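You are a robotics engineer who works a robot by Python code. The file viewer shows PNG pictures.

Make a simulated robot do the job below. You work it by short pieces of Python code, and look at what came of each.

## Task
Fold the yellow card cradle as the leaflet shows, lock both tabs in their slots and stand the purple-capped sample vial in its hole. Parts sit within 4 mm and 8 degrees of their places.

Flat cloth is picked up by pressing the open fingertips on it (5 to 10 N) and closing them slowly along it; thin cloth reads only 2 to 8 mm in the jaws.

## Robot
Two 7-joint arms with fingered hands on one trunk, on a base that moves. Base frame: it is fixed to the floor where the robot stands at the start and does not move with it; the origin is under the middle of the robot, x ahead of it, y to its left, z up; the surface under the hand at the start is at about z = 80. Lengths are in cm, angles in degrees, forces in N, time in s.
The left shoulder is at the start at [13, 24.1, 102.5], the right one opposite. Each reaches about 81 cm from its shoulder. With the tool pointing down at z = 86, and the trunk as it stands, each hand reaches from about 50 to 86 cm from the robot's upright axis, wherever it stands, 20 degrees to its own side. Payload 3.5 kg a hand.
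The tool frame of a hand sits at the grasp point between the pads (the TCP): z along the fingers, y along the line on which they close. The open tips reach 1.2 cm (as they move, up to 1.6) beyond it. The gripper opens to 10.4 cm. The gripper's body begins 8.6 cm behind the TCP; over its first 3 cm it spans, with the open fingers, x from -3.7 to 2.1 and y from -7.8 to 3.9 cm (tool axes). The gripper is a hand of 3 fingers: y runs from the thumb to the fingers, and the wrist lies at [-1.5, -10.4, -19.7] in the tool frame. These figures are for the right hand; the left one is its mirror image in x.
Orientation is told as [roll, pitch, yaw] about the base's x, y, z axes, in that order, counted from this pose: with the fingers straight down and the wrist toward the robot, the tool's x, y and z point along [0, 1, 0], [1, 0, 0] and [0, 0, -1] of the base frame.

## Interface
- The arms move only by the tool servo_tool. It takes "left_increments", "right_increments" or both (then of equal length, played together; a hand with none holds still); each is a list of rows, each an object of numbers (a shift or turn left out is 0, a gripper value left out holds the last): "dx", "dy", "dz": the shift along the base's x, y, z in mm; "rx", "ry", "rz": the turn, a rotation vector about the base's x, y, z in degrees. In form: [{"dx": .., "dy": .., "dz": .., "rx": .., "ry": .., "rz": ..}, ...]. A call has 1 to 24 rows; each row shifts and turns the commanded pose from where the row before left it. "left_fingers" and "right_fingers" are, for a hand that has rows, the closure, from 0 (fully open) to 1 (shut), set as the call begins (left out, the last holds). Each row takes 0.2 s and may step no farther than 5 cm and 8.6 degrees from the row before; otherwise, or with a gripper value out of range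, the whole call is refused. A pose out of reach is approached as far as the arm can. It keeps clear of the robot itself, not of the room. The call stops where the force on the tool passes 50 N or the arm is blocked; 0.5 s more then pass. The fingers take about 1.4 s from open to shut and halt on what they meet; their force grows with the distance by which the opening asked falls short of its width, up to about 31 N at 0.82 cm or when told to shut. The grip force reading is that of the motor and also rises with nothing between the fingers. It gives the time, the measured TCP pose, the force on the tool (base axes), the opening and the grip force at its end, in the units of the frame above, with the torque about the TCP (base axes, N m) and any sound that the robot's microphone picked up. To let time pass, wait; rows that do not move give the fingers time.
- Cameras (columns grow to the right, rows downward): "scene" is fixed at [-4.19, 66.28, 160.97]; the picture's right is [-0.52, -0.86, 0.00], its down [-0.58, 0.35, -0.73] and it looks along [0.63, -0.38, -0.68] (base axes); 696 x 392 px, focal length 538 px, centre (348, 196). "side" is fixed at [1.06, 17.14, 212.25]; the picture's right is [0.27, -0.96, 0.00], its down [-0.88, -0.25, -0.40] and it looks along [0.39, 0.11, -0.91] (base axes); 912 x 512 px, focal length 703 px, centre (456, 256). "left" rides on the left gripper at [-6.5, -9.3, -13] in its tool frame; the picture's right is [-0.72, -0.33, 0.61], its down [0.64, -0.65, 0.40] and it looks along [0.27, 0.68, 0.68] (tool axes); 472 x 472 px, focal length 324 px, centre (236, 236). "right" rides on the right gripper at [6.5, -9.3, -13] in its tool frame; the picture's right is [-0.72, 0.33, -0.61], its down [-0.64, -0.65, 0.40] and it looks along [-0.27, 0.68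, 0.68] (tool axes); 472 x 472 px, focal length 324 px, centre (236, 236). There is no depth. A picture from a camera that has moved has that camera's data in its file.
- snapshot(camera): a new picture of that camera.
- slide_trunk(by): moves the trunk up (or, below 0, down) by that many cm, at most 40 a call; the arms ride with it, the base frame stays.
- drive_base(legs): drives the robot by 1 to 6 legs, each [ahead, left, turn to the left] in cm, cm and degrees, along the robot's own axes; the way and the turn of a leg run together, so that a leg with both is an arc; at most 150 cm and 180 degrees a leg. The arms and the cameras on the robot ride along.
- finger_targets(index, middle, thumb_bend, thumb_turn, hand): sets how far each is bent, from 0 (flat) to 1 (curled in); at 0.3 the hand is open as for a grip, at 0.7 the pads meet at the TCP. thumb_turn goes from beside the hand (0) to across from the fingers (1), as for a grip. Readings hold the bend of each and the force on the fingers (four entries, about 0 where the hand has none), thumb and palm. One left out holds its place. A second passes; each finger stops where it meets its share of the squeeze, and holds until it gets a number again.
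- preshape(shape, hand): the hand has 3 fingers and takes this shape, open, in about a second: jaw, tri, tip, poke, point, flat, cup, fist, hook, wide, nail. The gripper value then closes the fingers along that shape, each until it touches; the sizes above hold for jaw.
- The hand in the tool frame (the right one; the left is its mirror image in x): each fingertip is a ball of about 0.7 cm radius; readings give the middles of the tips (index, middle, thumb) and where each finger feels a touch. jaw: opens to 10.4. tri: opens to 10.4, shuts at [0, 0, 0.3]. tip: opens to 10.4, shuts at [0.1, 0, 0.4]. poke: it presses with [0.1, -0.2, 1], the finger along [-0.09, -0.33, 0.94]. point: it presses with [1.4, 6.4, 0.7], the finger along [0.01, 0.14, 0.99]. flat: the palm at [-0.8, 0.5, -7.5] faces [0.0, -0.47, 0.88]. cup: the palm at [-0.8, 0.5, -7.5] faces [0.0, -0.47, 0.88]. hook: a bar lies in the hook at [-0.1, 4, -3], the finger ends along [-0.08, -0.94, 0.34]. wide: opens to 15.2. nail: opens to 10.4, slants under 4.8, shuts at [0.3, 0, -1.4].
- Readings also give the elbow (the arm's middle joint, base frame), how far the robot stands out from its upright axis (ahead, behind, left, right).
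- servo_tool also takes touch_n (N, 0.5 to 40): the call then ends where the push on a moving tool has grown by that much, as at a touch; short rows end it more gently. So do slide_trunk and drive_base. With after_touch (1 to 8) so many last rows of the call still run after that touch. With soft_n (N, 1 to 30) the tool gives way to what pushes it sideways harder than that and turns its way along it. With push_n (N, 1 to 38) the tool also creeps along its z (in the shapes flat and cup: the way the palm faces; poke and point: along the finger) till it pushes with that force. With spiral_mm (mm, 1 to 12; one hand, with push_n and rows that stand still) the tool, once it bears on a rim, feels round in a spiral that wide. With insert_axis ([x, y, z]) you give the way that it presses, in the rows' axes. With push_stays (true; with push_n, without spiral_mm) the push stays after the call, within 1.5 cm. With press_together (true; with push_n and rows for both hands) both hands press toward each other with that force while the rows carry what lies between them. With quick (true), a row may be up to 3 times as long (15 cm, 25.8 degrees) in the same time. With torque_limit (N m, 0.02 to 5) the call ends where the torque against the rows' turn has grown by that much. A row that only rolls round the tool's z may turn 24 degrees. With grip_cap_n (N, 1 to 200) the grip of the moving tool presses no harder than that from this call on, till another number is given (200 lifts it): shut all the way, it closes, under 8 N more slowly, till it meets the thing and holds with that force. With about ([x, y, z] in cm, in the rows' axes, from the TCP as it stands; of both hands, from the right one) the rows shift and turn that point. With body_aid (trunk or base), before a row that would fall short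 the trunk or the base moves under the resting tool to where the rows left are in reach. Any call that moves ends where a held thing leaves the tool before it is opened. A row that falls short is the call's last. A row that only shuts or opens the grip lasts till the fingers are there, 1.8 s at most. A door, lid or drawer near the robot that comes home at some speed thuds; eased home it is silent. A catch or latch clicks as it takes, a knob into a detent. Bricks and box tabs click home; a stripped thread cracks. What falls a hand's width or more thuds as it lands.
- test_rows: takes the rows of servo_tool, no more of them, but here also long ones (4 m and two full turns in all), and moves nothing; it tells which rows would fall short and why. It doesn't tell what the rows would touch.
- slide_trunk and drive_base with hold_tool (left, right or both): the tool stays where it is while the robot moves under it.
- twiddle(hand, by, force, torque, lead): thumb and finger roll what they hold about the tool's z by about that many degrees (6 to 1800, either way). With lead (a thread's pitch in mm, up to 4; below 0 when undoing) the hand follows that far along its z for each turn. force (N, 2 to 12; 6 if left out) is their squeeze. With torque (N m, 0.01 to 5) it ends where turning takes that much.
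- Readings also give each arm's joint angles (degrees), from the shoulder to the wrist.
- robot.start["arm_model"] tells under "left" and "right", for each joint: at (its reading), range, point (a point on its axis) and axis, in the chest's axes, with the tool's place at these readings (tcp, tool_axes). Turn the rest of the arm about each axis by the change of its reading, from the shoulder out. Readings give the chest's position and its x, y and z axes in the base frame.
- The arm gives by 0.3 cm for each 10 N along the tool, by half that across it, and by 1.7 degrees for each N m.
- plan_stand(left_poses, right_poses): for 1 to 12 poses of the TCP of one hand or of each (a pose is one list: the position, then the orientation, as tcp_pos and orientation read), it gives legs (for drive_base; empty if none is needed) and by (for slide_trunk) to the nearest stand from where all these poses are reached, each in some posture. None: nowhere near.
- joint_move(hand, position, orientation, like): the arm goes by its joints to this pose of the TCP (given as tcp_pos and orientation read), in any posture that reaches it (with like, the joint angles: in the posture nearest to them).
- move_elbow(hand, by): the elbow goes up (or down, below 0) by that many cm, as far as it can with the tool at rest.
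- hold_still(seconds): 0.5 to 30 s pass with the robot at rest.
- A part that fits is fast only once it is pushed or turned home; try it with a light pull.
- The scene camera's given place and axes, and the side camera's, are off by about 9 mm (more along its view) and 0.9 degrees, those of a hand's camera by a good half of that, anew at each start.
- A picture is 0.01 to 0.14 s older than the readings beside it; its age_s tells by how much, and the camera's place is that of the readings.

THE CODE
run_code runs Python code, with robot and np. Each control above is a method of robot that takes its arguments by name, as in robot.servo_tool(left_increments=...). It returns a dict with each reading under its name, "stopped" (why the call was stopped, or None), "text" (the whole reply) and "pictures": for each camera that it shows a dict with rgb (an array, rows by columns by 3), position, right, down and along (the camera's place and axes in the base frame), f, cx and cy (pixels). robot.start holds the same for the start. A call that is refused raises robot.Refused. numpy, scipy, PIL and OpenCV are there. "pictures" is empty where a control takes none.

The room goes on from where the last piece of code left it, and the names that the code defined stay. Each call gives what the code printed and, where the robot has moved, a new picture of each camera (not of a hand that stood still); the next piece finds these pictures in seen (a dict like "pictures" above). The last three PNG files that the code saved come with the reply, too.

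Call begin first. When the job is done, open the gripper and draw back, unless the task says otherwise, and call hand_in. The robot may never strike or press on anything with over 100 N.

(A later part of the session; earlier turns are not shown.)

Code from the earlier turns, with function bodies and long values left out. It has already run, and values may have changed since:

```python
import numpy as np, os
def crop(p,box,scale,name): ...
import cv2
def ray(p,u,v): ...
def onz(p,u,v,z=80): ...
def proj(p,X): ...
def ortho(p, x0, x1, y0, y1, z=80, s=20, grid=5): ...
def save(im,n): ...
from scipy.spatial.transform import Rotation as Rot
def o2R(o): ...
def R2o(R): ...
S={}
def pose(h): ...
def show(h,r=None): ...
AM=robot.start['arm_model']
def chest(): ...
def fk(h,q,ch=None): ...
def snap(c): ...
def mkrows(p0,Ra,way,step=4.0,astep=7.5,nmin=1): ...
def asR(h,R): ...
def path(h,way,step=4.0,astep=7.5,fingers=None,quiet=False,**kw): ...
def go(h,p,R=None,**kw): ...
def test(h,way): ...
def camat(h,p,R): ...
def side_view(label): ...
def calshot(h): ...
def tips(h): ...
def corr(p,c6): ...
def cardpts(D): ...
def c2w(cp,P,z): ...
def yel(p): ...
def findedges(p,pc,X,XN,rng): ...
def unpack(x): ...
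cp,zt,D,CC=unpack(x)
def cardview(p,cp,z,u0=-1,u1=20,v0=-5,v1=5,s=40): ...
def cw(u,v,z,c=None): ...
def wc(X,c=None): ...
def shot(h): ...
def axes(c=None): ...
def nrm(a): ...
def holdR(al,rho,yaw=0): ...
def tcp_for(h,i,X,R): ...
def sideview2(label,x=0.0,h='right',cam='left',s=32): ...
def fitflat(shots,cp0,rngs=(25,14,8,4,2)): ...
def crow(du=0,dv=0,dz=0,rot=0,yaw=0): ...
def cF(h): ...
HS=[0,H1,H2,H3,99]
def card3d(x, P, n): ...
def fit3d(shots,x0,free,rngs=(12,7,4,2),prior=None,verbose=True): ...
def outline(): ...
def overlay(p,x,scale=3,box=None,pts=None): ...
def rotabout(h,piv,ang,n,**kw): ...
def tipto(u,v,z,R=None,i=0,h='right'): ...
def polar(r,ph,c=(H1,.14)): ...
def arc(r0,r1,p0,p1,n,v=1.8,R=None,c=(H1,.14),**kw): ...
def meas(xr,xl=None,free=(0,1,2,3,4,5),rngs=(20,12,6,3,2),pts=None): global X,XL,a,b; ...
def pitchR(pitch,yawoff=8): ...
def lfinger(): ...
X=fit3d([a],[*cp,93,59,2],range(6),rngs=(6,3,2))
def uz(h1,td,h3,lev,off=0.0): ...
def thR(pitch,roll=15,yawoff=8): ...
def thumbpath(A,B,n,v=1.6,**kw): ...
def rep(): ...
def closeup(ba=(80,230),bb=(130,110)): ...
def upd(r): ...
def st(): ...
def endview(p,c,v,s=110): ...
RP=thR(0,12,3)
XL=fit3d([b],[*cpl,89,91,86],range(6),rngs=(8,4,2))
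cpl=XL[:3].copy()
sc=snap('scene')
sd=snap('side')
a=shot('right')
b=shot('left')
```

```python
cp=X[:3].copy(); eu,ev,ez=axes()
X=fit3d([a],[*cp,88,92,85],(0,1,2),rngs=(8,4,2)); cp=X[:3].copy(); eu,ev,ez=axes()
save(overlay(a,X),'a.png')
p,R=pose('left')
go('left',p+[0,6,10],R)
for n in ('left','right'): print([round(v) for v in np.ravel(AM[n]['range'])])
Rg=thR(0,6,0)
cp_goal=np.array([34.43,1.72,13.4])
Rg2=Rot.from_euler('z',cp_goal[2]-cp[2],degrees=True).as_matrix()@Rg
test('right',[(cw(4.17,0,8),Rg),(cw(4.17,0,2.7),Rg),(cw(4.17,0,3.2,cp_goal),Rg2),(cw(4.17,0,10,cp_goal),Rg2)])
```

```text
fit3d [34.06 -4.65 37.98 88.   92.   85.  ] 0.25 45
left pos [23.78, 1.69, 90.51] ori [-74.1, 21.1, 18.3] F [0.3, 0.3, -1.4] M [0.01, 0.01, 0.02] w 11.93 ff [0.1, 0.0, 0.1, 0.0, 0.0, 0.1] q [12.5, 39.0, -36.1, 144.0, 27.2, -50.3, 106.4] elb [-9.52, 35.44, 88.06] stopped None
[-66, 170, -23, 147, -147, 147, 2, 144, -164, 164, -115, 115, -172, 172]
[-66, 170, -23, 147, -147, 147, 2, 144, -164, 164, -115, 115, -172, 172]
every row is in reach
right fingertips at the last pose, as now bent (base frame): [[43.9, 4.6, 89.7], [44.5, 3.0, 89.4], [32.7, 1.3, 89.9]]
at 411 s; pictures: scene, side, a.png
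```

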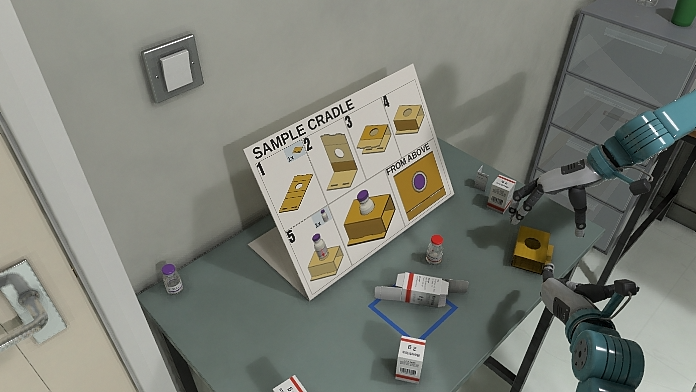

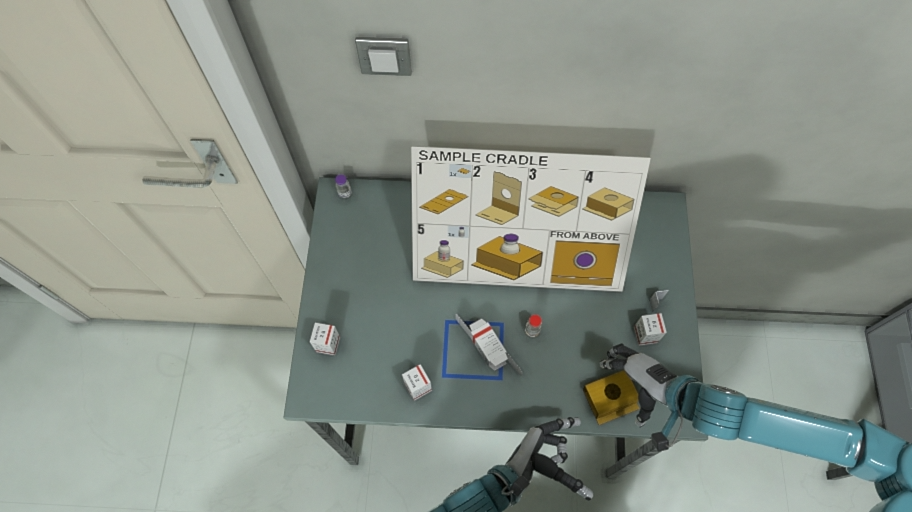

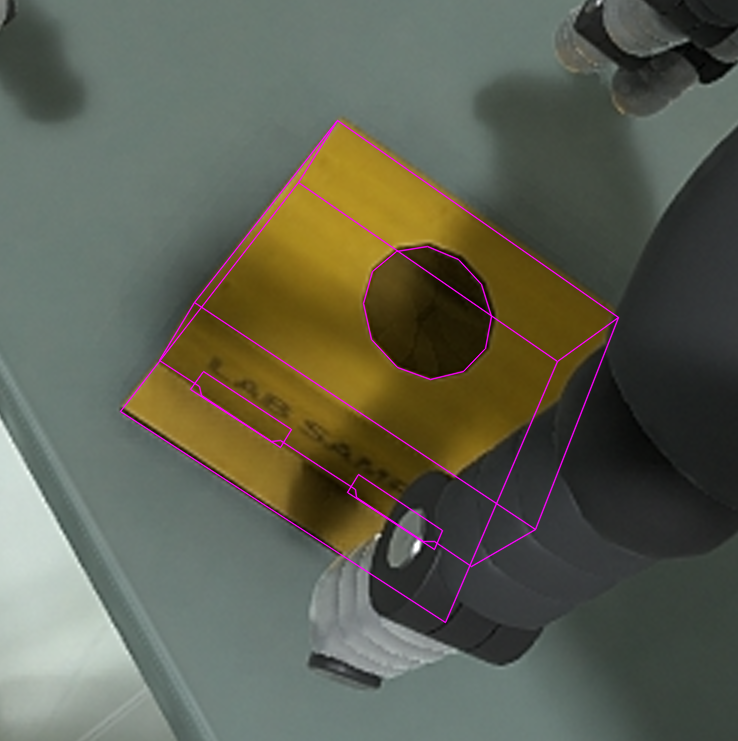

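```python
print(S['text'])
p,R=pose('left')
_,_,pts,axs=fk('left',S['left_joint angles']); print(pts.round(1))
test('left',[(p+[6,2,4],R),(p+[12,8,12],R)])
test('left',[(p+[6,2,4],R),(np.array([36,16,103]),o2R([-40,10,0])),(np.array([36,20,103]),o2R([0,0,-20]))])
```

```text
clock: 410.3
left_tcp_pos: [23.78, 1.69, 90.51]
left_orientation: [-74.1, 21.1, 18.3]
left_force: [0.3, 0.3, -1.4]
left_moment: [0.01, 0.01, 0.02]
left_width: 11.93
left_grip_force: 0.1
left_shape: fingers
left_bend: [0.28, 0.95, 0.11, 0.97]
left_finger forces: [0.1, 0.0, 0.1, 0.0, 0.0, 0.1]
left_fingertips: [[0.03, 6.18, 0.15], [0.98, -1.07, -5.01], [-0.09, -7.19, -0.37]]
left_joint angles: [12.5, 39.0, -36.1, 144.0, 27.2, -50.3, 106.4]
left_elbow: [-9.52, 35.44, 88.06]
left hand out of reach, approached as far as the arm can: row 1 (row 1: joint 4 at its end (1 is at the shoulder); short by 3.9 cm and 0.0 degrees)
right_tcp_pos: [36.65, -3.15, 88.76]
right_orientation: [11.8, -0.9, 40.2]
right_force: [-0.6, 0.8, -0.4]
right_moment: [-0.02, 0.07, 0.01]
right_width: 9.65
right_grip_force: 0.1
right_shape: jaw
right_bend: [0.31, 0.3, 0.35, 0.97]
right_finger forces: [0.1, 0.0, 0.1, 0.0, 0.0, 0.0]
right_fingertips: [[0.58, 5.61, 0.27], [-1.12, 5.91, 0.4], [0.02, -5.9, 0.14]]
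right_joint angles: [92.8, 43.0, -91.1, 120.5, 55.0, -56.3, 62.7]
right_elbow: [29.57, -42.01, 109.32]
left joints allow a turn about the tool's z of: [330.0, 0.0]
trunk travel left (down, up): [-22.6, 52.8]
robot x, y, heading: [-11.68, -7.41, 12.7]
stands out: [56.3, 24.0, 49.2, 48.6]
chest position: [-5.02, -6.3, 113.29]
chest axes: [[0.9566, 0.2178, -0.1936], [-0.222, 0.9751, 0.0], [0.1888, 0.043, 0.9811]]
[[ -7.   11.1 112.9]
 [ -8.4  17.6 112.9]
 [ -9.5  23.2 105.9]
 [ -9.5  35.5  88.5]
 [ -2.1  30.   90.1]
 [  9.8  17.6  98.1]
 [ 13.6  14.5  95.7]]
every row is in reach
left fingertips at the last pose, as now bent (base frame): [[41.3, 11.5, 100.4], [33.4, 14.3, 103.4], [29.4, 8.2, 105.5]]
every row is in reach
left fingertips at the last pose, as now bent (base frame): [[41.8, 18.0, 103.0], [35.4, 21.5, 108.1], [29.2, 22.5, 103.6]]
at 413 s; pictures: scene, side
```

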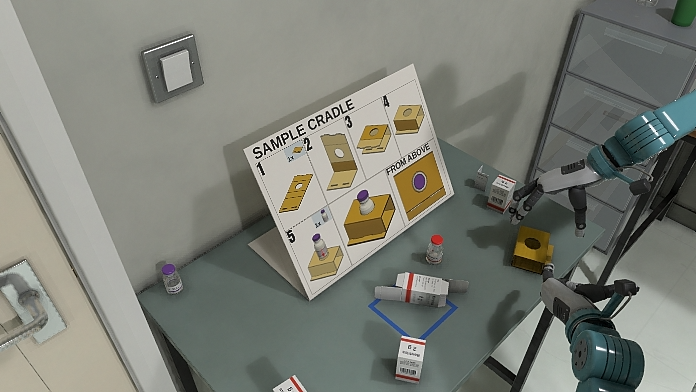

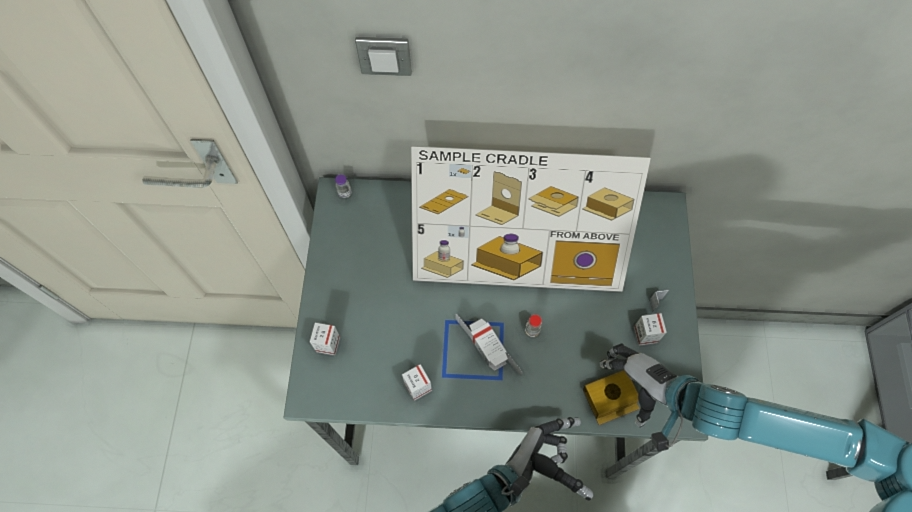

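```python
_upd0=upd
def upd(r):
    _upd0(r)
    for l in r['text'].split('\n'):
        if 'out of reach' in l: print('!!',l)
    return r
p,R=pose('left')
path('left',[(p+[6,2,4],R),(np.array([36,16,101]),o2R([-45,10,0]))])
upd(robot.preshape(shape='jaw',hand='left'))
go('right',cw(4.17,0,7),Rg)
go('right',cw(4.17,0,7),Rg)
st()
```

```text
left pos [35.85, 16.23, 101.23] ori [-45.2, 10.1, -0.1] F [0.4, 1.1, 0.3] M [0.0, -0.01, 0.04] w 11.94 ff [0.2, 0.1, 0.1, 0.0, 0.1, 0.0] q [65.5, 45.9, -35.4, 107.4, 85.6, -74.5, 53.2] elb [6.03, 41.52, 101.6] stopped None
right pos [37.49, -2.03, 86.99] ori [6.4, 0.1, 38.0] F [0.1, -0.5, -0.4] M [0.01, 0.0, 0.03] w 9.65 ff [0.0, 0.1, 0.1, 0.1, 0.0, 0.0] q [92.4, 37.0, -92.8, 117.6, 49.7, -62.5, 66.7] elb [30.3, -39.17, 108.65] stopped None
right pos [37.28, -2.1, 87.05] ori [5.7, 0.3, 38.0] F [0.4, -0.2, -0.6] M [0.02, -0.01, -0.01] w 9.65 ff [0.0, 0.0, 0.0, 0.0, 0.0, 0.0] q [92.6, 36.8, -92.9, 117.9, 49.7, -63.4, 66.8] elb [30.67, -39.01, 108.79] stopped None
l tips [18.47 11.24 20.45] [18.96 12.25 19.1 ] [ 9.62 18.91 22.13] F [ 0.33 -0.39  0.6 ] ff [0.0, 0.0] 0.0 touch None
r tips [9.72 0.64 6.81] [10.02 -1.04  6.51] [-1.79  0.06  6.94] F [ 0.19 -0.4  -0.6 ] ff [0.0, 0.0] 0.0 touch None
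at 420 s; pictures: scene, right, left, side
```

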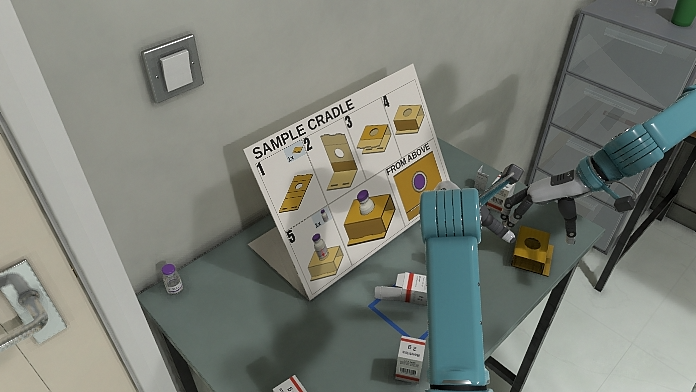

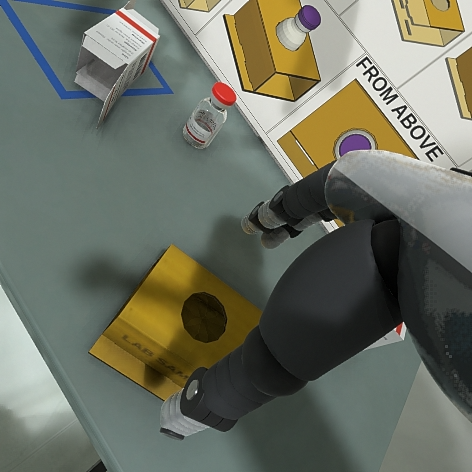

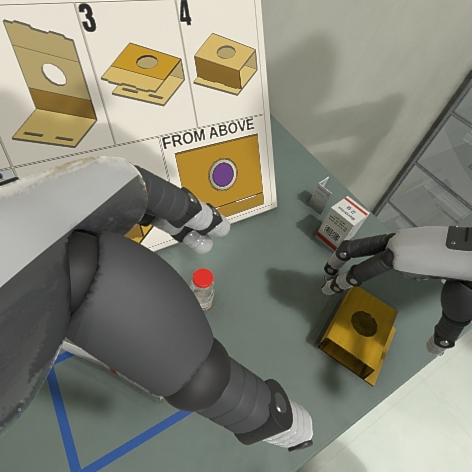

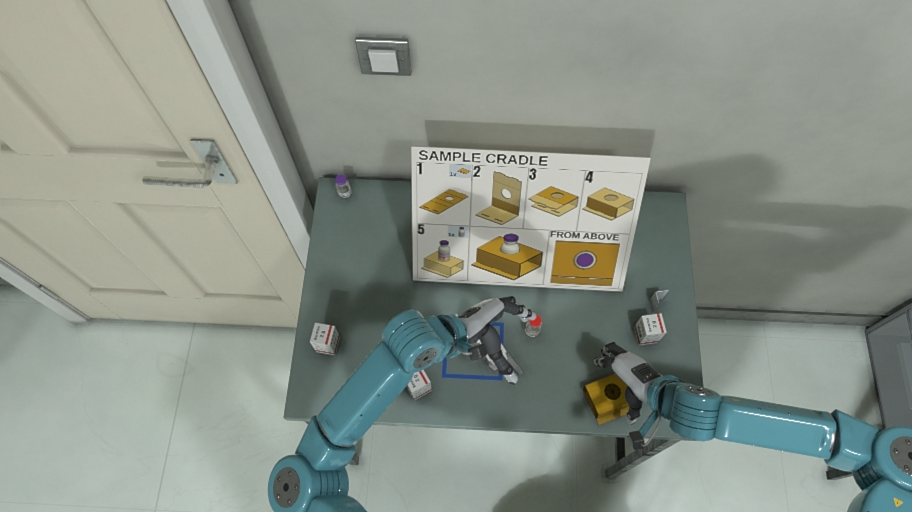

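```python
go('right',cw(4.25,0.1,3.0),Rg,step=1.5,touch_n=5)
st()
r=upd(robot.servo_tool(right_increments=[{}]*12,right_fingers=0.55,grip_cap_n=4))
show('right'); st(); print(S['right_grip_force'])
cpl=cp.copy()
meas([88,92,85],free=(0,1,2),rngs=(12,6,3,2))
```

```text
right pos [37.2, -1.98, 82.92] ori [5.9, 0.0, 37.9] F [0.0, 0.1, 0.8] M [0.01, 0.02, 0.0] w 9.65 ff [0.0, 0.0, 0.0, 0.0, 0.1, 0.0] q [87.2, 36.1, -94.7, 115.7, 42.8, -60.4, 67.9] elb [30.31, -38.52, 106.11] stopped None
l tips [18.47 11.24 20.45] [18.96 12.25 19.1 ] [ 9.62 18.91 22.13] F [0.9  0.18 0.6 ] ff [0.0, 0.0] 0.0 touch None
r tips [9.73 0.77 2.71] [10.03 -0.91  2.41] [-1.78  0.22  2.78] F [0.06 0.08 0.8 ] ff [0.0, 0.0] 0.1 touch None
right pos [37.19, -1.97, 82.96] ori [5.8, 0.0, 38.0] F [-0.3, 0.0, 0.8] M [-0.03, 0.05, 0.0] w 5.65 ff [2.0, 1.6, 0.0, 0.0, 3.5, 0.1] q [87.2, 36.1, -94.6, 115.7, 42.8, -60.4, 67.9] elb [30.4, -38.93, 106.33] stopped None
l tips [18.48 11.24 20.45] [18.97 12.26 19.1 ] [ 9.63 18.91 22.13] F [-0.65  0.63 -0.4 ] ff [0.1, 0.0] 0.0 touch None
r tips [7.62 0.93 2.62] [ 7.63 -0.89  2.47] [0.58 0.15 2.69] F [-0.24  0.18  0.8 ] ff [2.0, 1.6] 3.5 touch [[0.61, 3.06, 0.45], [-1.08, 2.98, 0.41], [-0.06, -2.83, 0.39]]
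4.2
fit3d [34.04 -4.58 37.02 88.   92.   85.  ] 0.37 41
fit3d [34.17 -5.31 39.23 88.   92.   85.  ] 0.39 30
at 427 s; pictures: scene, right, side, a.png, b.png
```

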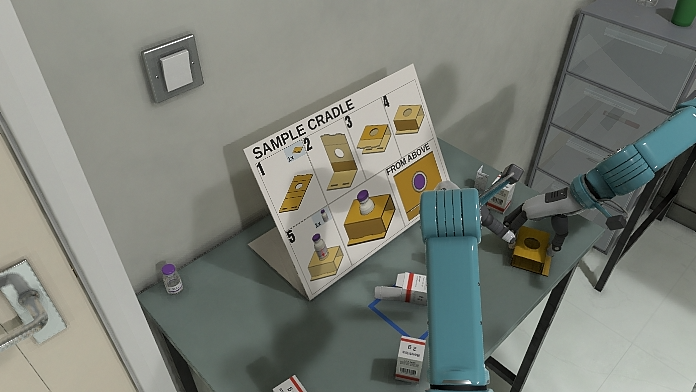

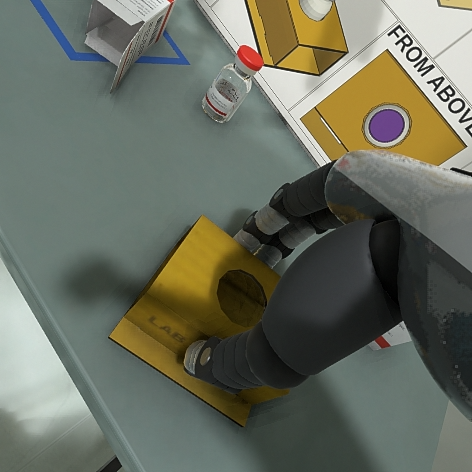

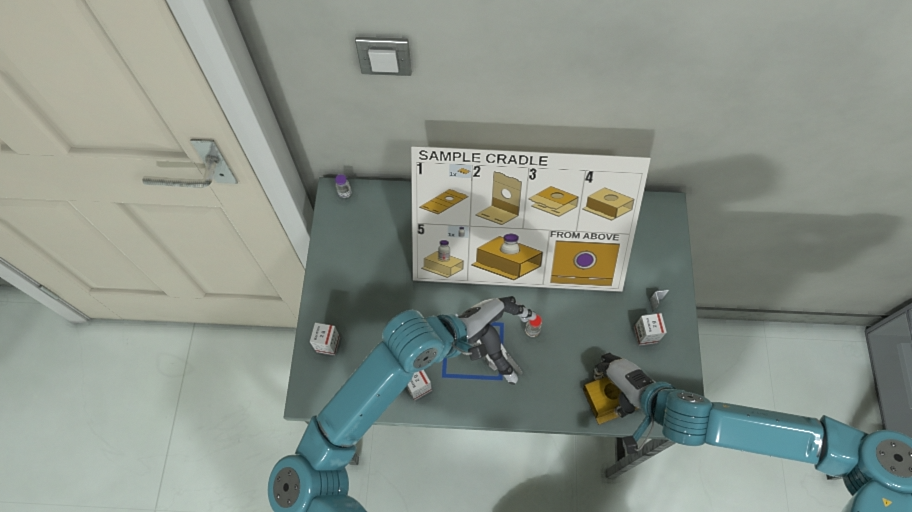

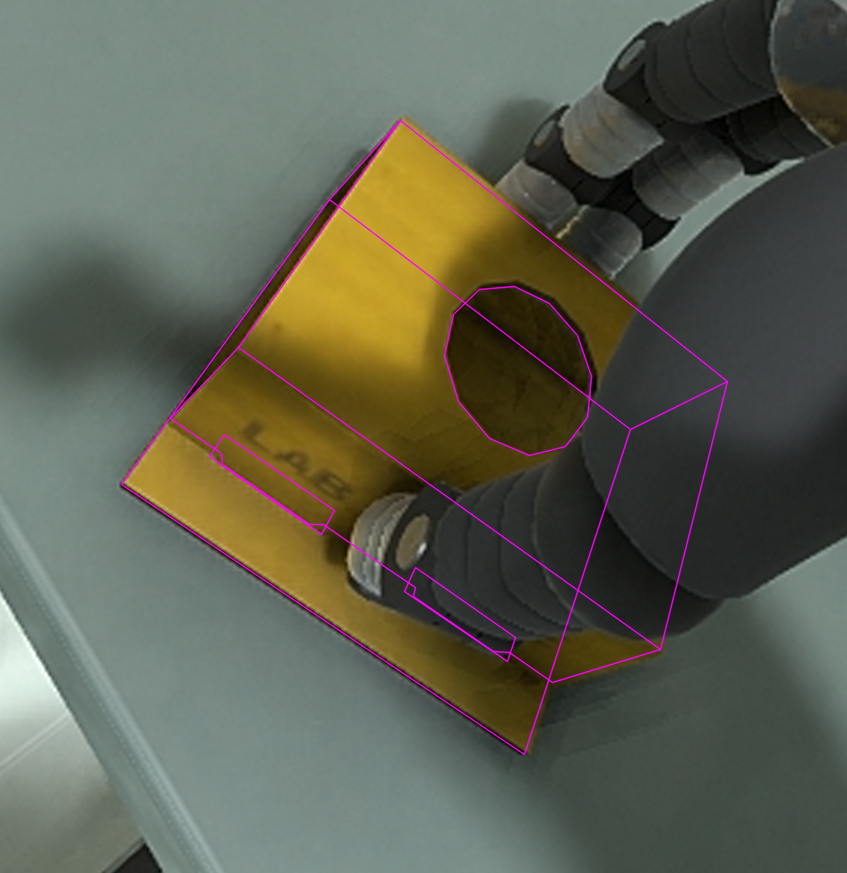

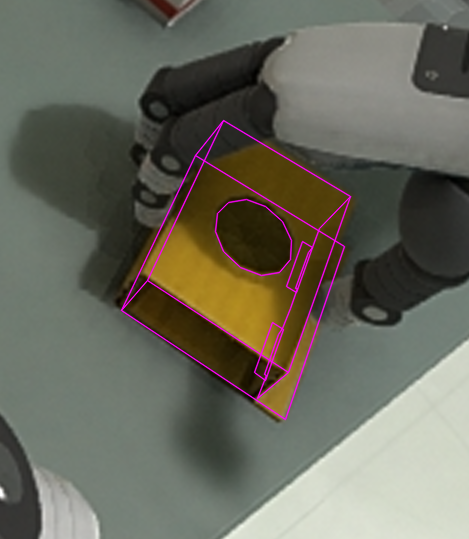

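```python
p,R=pose('right'); z0=p[2]
cp=X[:3].copy(); loc=wc(p)
cp_goal=np.array([35.0,1.8,14.0])
R2=Rot.from_euler('z',cp_goal[2]-cp[2],degrees=True).as_matrix()@R
p2=cw(*loc,cp_goal)
go('right',p+[0,0,1.2],R,step=.4)
go('right',p2+[0,0,1.2],R2,step=.8,astep=3)
cp=cp_goal.copy(); eu,ev,ez=axes(); st()
a=shot('right'); b=shot('left')
crop(b,(236,200,472,472),3,'b.png')
```

```text
right pos [37.22, -2.03, 83.99] ori [5.9, -0.1, 38.1] F [0.0, -0.3, -0.1] M [-0.02, 0.0, -0.04] w 5.58 ff [1.9, 1.7, 0.0, 0.1, 3.8, 0.1] q [88.3, 36.4, -93.9, 116.4, 44.4, -61.3, 67.4] elb [30.16, -38.87, 107.0] stopped None
right pos [38.95, 3.02, 84.25] ori [5.7, 0.3, 15.0] F [-0.1, 1.1, 0.2] M [0.01, -0.02, 0.0] w 5.61 ff [1.6, 1.7, 0.0, 0.1, 3.4, 0.0] q [86.7, 20.7, -91.3, 106.7, 38.5, -80.2, 90.2] elb [31.57, -31.09, 105.5] stopped None
l tips [ 9.84 11.74 20.45] [ 9.87 12.87 19.1 ] [-1.36 15.15 22.13] F [-0.29 -0.34  1.  ] ff [0.0, 0.0] 0.0 touch None
r tips [7.61 1.03 3.89] [ 7.57 -0.77  3.65] [0.6  0.19 4.  ] F [0.17 1.09 0.2 ] ff [1.6, 1.7] 3.4 touch [[0.63, 2.96, 0.39], [-1.14, 3.03, 0.19], [-0.02, -2.88, 0.38]]
at 433 s; pictures: scene, right, side, b.png
```

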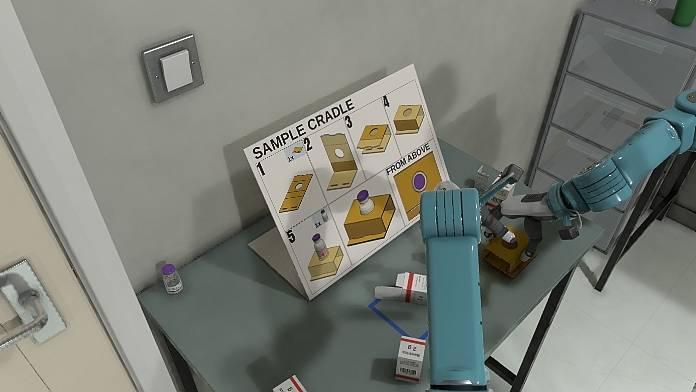

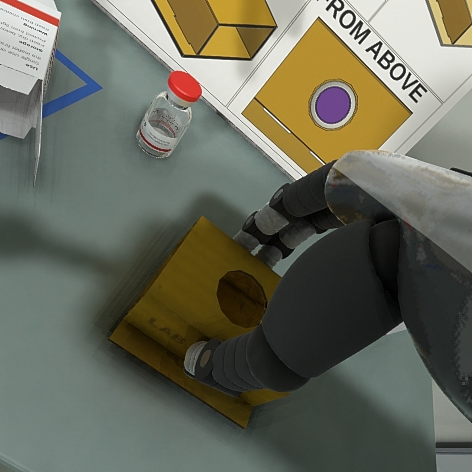

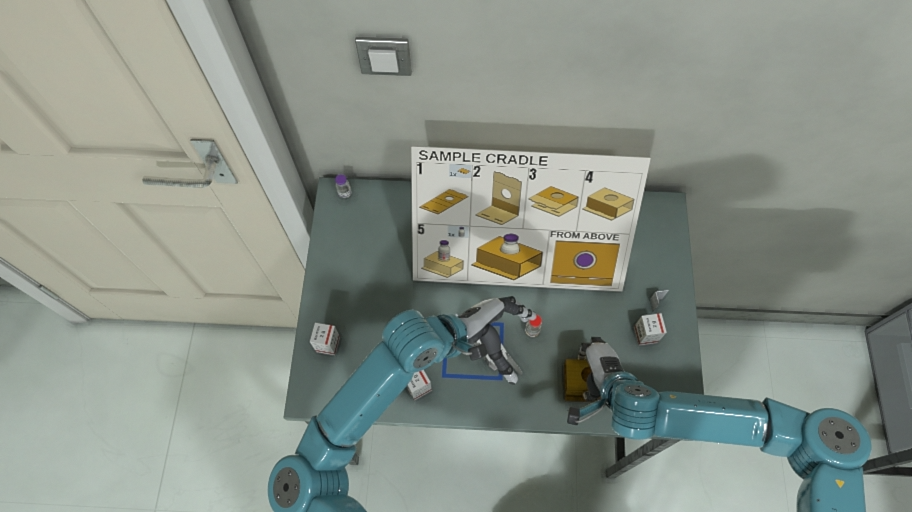

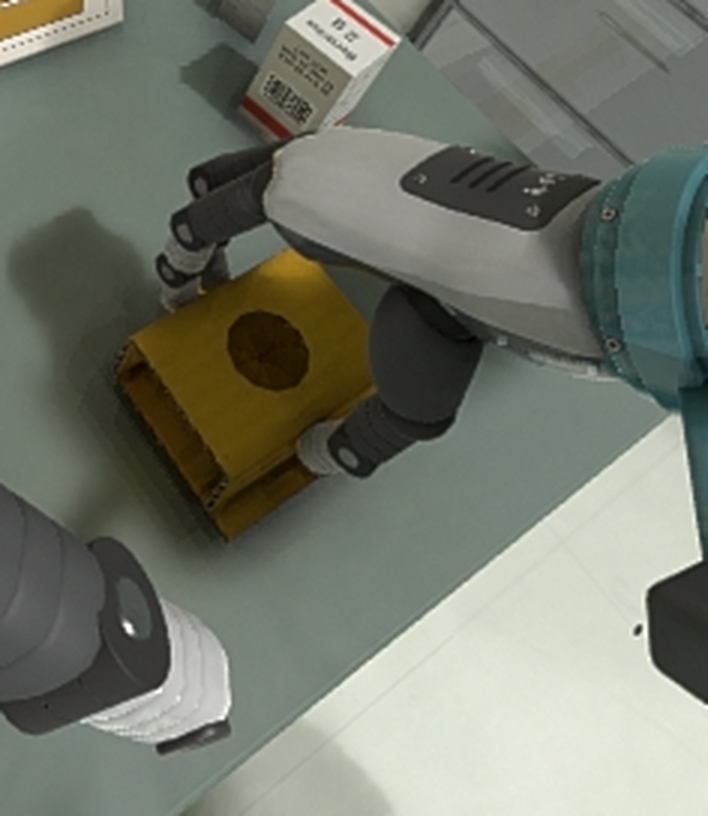

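```python
p,R=pose('right')
go('right',[p[0],p[1],z0-0.05],R,step=.25,touch_n=3)
r=upd(robot.hold_still(seconds=0.6)); print(S['right_mean force'],S['right_tcp_pos'])
r=upd(robot.servo_tool(right_increments=[{}]*5,right_fingers=0.1))
p,R=pose('right')
go('right',p+[0,0,6],R,step=1.5)
cpl=cp.copy()
meas([88,92,85],free=(0,1,2),rngs=(12,6,3,2))
```

```text
right pos [38.91, 3.02, 82.99] ori [5.7, 0.3, 15.1] F [-0.5, 0.3, 0.8] M [0.0, 0.0, 0.01] w 5.65 ff [1.5, 1.9, 0.1, 0.1, 3.3, 0.0] q [86.5, 20.6, -93.1, 106.1, 37.5, -78.7, 91.1] elb [31.33, -30.69, 104.97] stopped None
[0.09, 0.18, 0.45] [38.91, 3.02, 82.99]
right pos [38.88, 3.05, 89.11] ori [5.7, 0.2, 15.1] F [0.5, 0.1, 1.2] M [-0.01, -0.01, -0.02] w 9.14 ff [0.0, 0.0, 0.1, 0.1, 0.0, 0.0] q [92.1, 21.1, -88.4, 108.9, 44.9, -83.6, 89.0] elb [31.94, -30.95, 108.34] stopped None
fit3d [34.99  1.84 14.08 88.   92.   85.  ] 0.33 40
fit3d [34.85  1.26 13.64 88.   92.   85.  ] 0.32 45
at 441 s; pictures: scene, right, side, a.png, b.png
```

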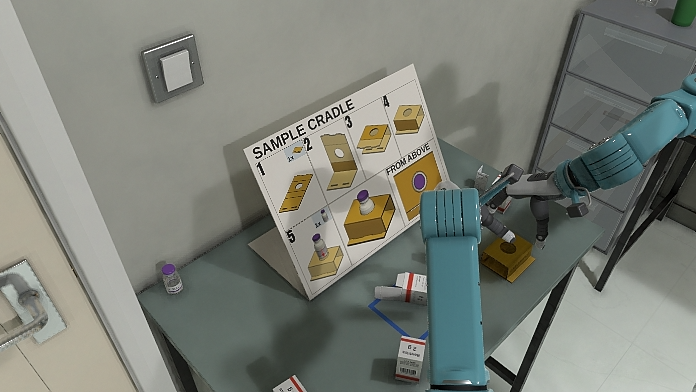

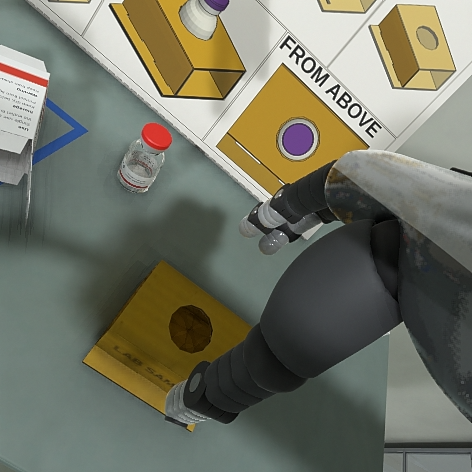

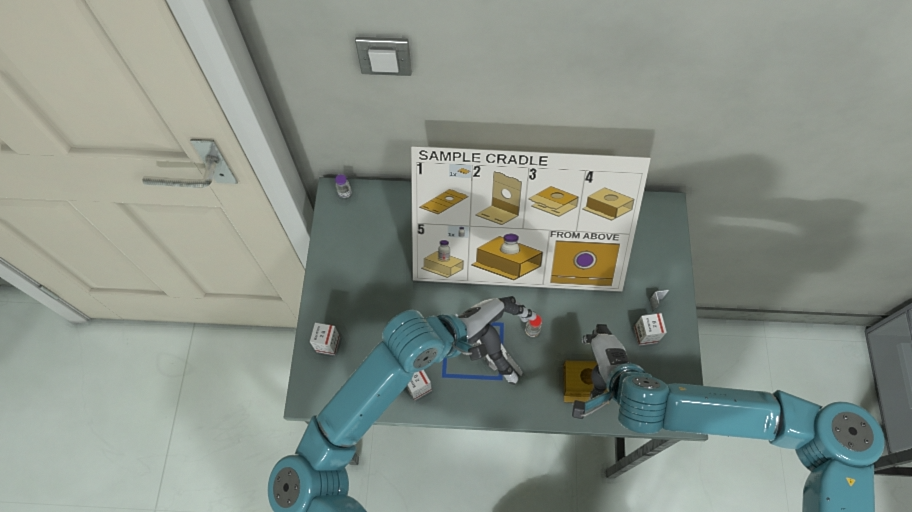

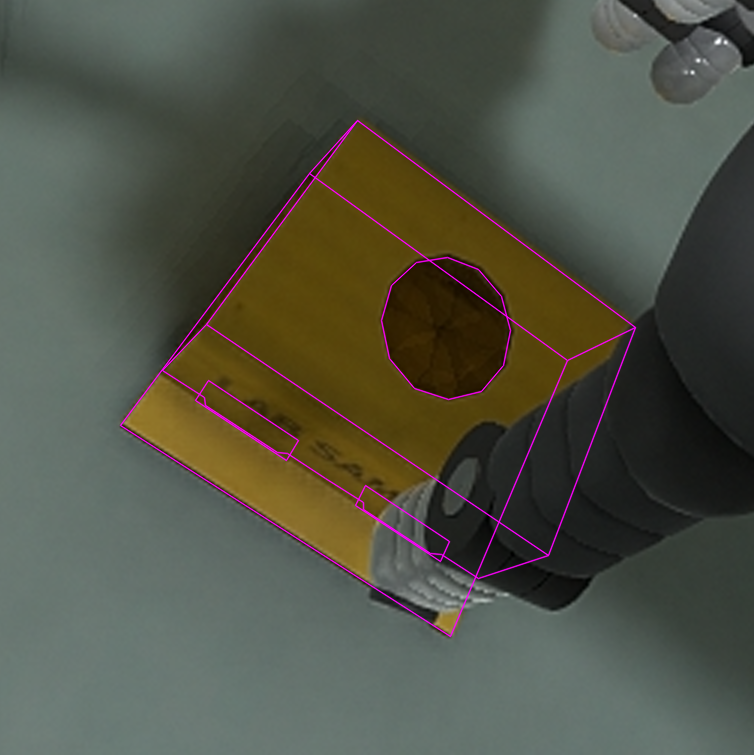

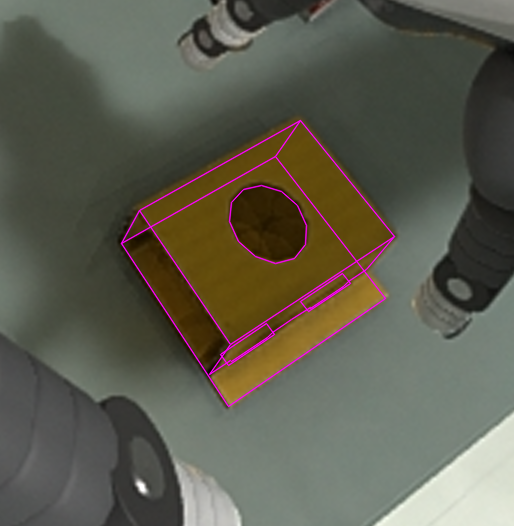

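```python
cp=X[:3].copy(); eu,ev,ez=axes(); XC=X.copy()
def enh(p,c,r,s,g=2.5):
    im=np.asarray(p['rgb'])[int(c[1]-r):int(c[1]+r),int(c[0]-r):int(c[0]+r)].astype(float)
    im=np.clip(im*g,0,255).astype(np.uint8)
    return cv2.resize(im,None,fx=s,fy=s,interpolation=cv2.INTER_CUBIC)
H=card3d(X,[[12.81,0]],0)[0]; print(H)
ca=proj(corr(a,CC['right']),H); cb=proj(corr(b,CC['left']),card3d(XL,[[12.81,0]],0)[0])
save(np.hstack([enh(a,ca,40,9),enh(b,cb,40,9)]),'h.png')
print(CC)
```

```text
[39.14  2.88 83.2 ]
{'left': array([ 0.09, -0.15,  0.17, -0.6 ,  0.08, -1.04]), 'right': array([-0.29,  0.16, -0.06,  0.  , -0.5 , -0.61])}
at 441 s; pictures: h.png
```

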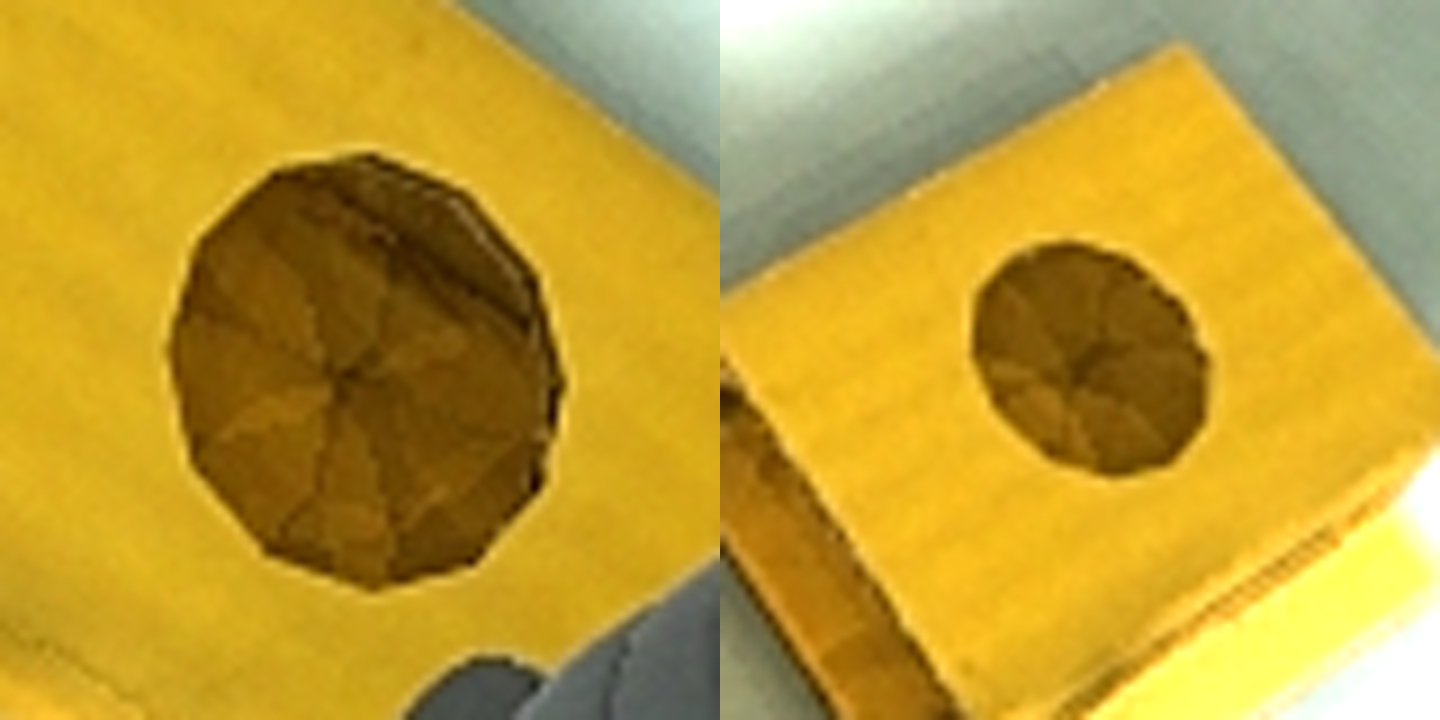

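```python
sc=seen['scene']; sd=seen['side']
def tri(obs):
    A=np.zeros((3,3));B=np.zeros(3)
    for p,(u,v) in obs:
        o,d=ray(p,u,v); M=np.eye(3)-np.outer(d,d); A+=M;B+=M@o
    x=np.linalg.solve(A,B)
    return x,[np.round(proj(p,x)-np.array(q),1) for p,q in obs]
print('cap',tri([(sc,(169,269)),(sd,(341.5,179.5))]))
print('redcap',tri([(sc,(436.7,240)),(sd,(535,320))]))
print('easel TL',tri([(sc,(243.5,149)),(sd,(411.5,147))]))
print('easel TR',tri([(sc,(413.5,64)),(sd,(650,158))]))
print('easel BL',tri([(sc,(310,300)),(sd,(413.5,280))]))
print('easel BR',tri([(sc,(454,194)),(sd,(623,291))]))
print('table BL',tri([(sc,(137,294)),(sd,(319.5,177))]))
print('switch TL',tri([(sc,(141,51)),(sd,(355.5,38))]))
print('switch BR',tri([(sc,(203.5,83.5)),(sd,(411,75))]))
print('handle plate',tri([(sc,(26,259)),(sd,(212,140))]), tri([(sc,(66,327)),(sd,(236,183))]))
print('easel foot',onz(sc,248.5,244.5))
for q in [(319.5,177),(686,193),(284,417),(707,440)]: print(onz(sd,*q))
crop(sc,(110,230,230,330),8,'sc.png'); crop(sd,(280,130,420,250),7,'sd.png')
```

```text
cap (array([67.48, 61.29, 82.51]), [array([3.7, 2. ]), array([-1.7, -3.2])])
redcap (array([47.73, 14.35, 82.68]), [array([1.9, 1.4]), array([-0.4, -2.3])])
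easel TL (array([ 65.95,  43.91, 104.74]), [array([3.9, 2.3]), array([-1.9, -3.8])])
easel TR (array([ 75.36,   1.95, 104.25]), [array([2. , 1.4]), array([-0.9, -2.7])])
easel BL (array([51.6 , 40.57, 76.96]), [array([2.6, 1.8]), array([-0.8, -2.7])])
easel BR (array([60.9 , -1.81, 76.82]), [array([1.9, 1.4]), array([-0.5, -2.5])])
table BL (array([69.49, 68.03, 77.2 ]), [array([3.9, 1.9]), array([-1.8, -3.2])])
switch TL (array([ 72.65,  54.54, 122.58]), [array([5.3, 3. ]), array([-3.1, -4.3])])
switch BR (array([ 74.58,  46.15, 113.61]), [array([3.8, 2.3]), array([-2.1, -3.6])])
handle plate (array([ 56.57,  78.14, 106.63]), [array([6. , 2.2]), array([-2.9, -3.4])]) (array([56.87, 78.49, 90.76]), [array([5., 2.]), array([-2.3, -3.3])])
easel foot [68.58 45.93 80.  ]
[67.42 66.32 80.  ]
[ 84.8 -10.6  80. ]
[17.08 54.95 80.  ]
[ 34.1  -21.66  80.  ]
at 441 s; pictures: sc.png, sd.png
```

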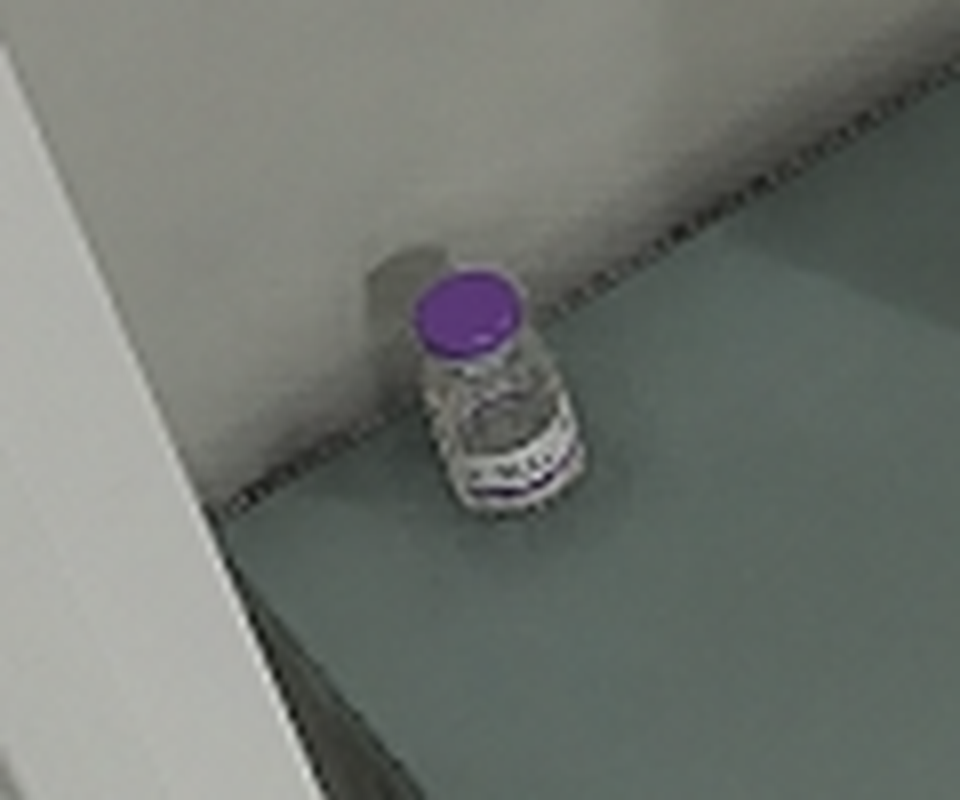

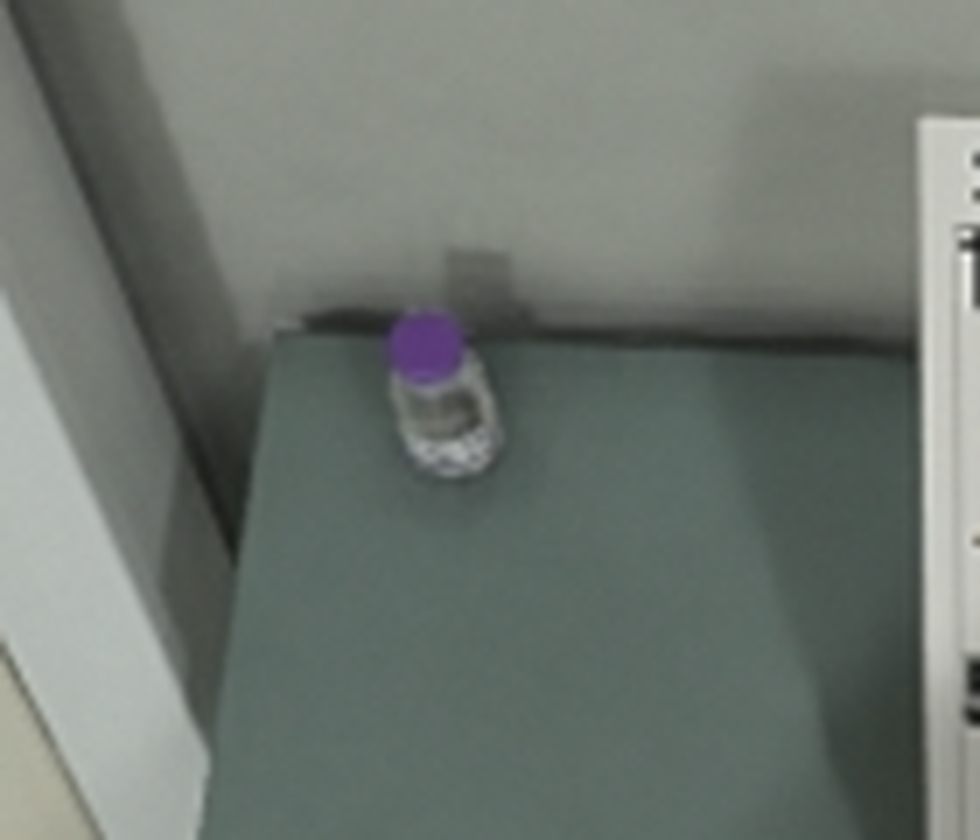

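```python
crop(sd,(180,0,460,340),3.5,'sd.png'); crop(sc,(0,100,330,392),3.5,'sc.png')
im1=cv2.resize(np.ascontiguousarray(sd['rgb'][290:440,430:680]),None,fx=4,fy=4,interpolation=cv2.INTER_CUBIC)
im2=cv2.resize(np.ascontiguousarray(sc['rgb'][170:320,360:610]),None,fx=4,fy=4,interpolation=cv2.INTER_CUBIC)
save(np.vstack([im1,im2]),'c.png')
P=np.array([[0,4.18],[0,-4.18],[6.95,4.18],[10.03,4.18],[10.03,-4.18],[15.6,4.18],[15.6,-4.18],[12.81,0]])
K=card3d(XC,P,0); print(HS); print(K)
print((proj(sd,K)-[430,290])*4); print((proj(sc,K)-[360,170])*4+[0,600])
```

```text
[0, 6.95, 10.03, 15.6, 99]
[[33.97  5.9  80.12]
 [36.01 -2.21 80.12]
 [40.71  7.59 80.12]
 [40.82  7.61 83.2 ]
 [42.85 -0.5  83.2 ]
 [35.41  6.26 83.2 ]
 [37.45 -1.85 83.2 ]
 [39.14  2.88 83.2 ]]
[[522.11 441.72]
 [700.06 446.43]
 [517.26 297.54]
 [525.97 278.09]
 [703.87 282.68]
 [530.07 395.28]
 [711.06 400.03]
 [617.68 338.41]]
[[ 631.26 1039.19]
 [ 723.3   943.72]
 [ 507.46  959.52]
 [ 516.83  916.46]
 [ 612.15  827.31]
 [ 617.63  979.92]
 [ 711.39  885.7 ]
 [ 614.7   900.91]]
at 441 s; pictures: sd.png, sc.png, c.png
```

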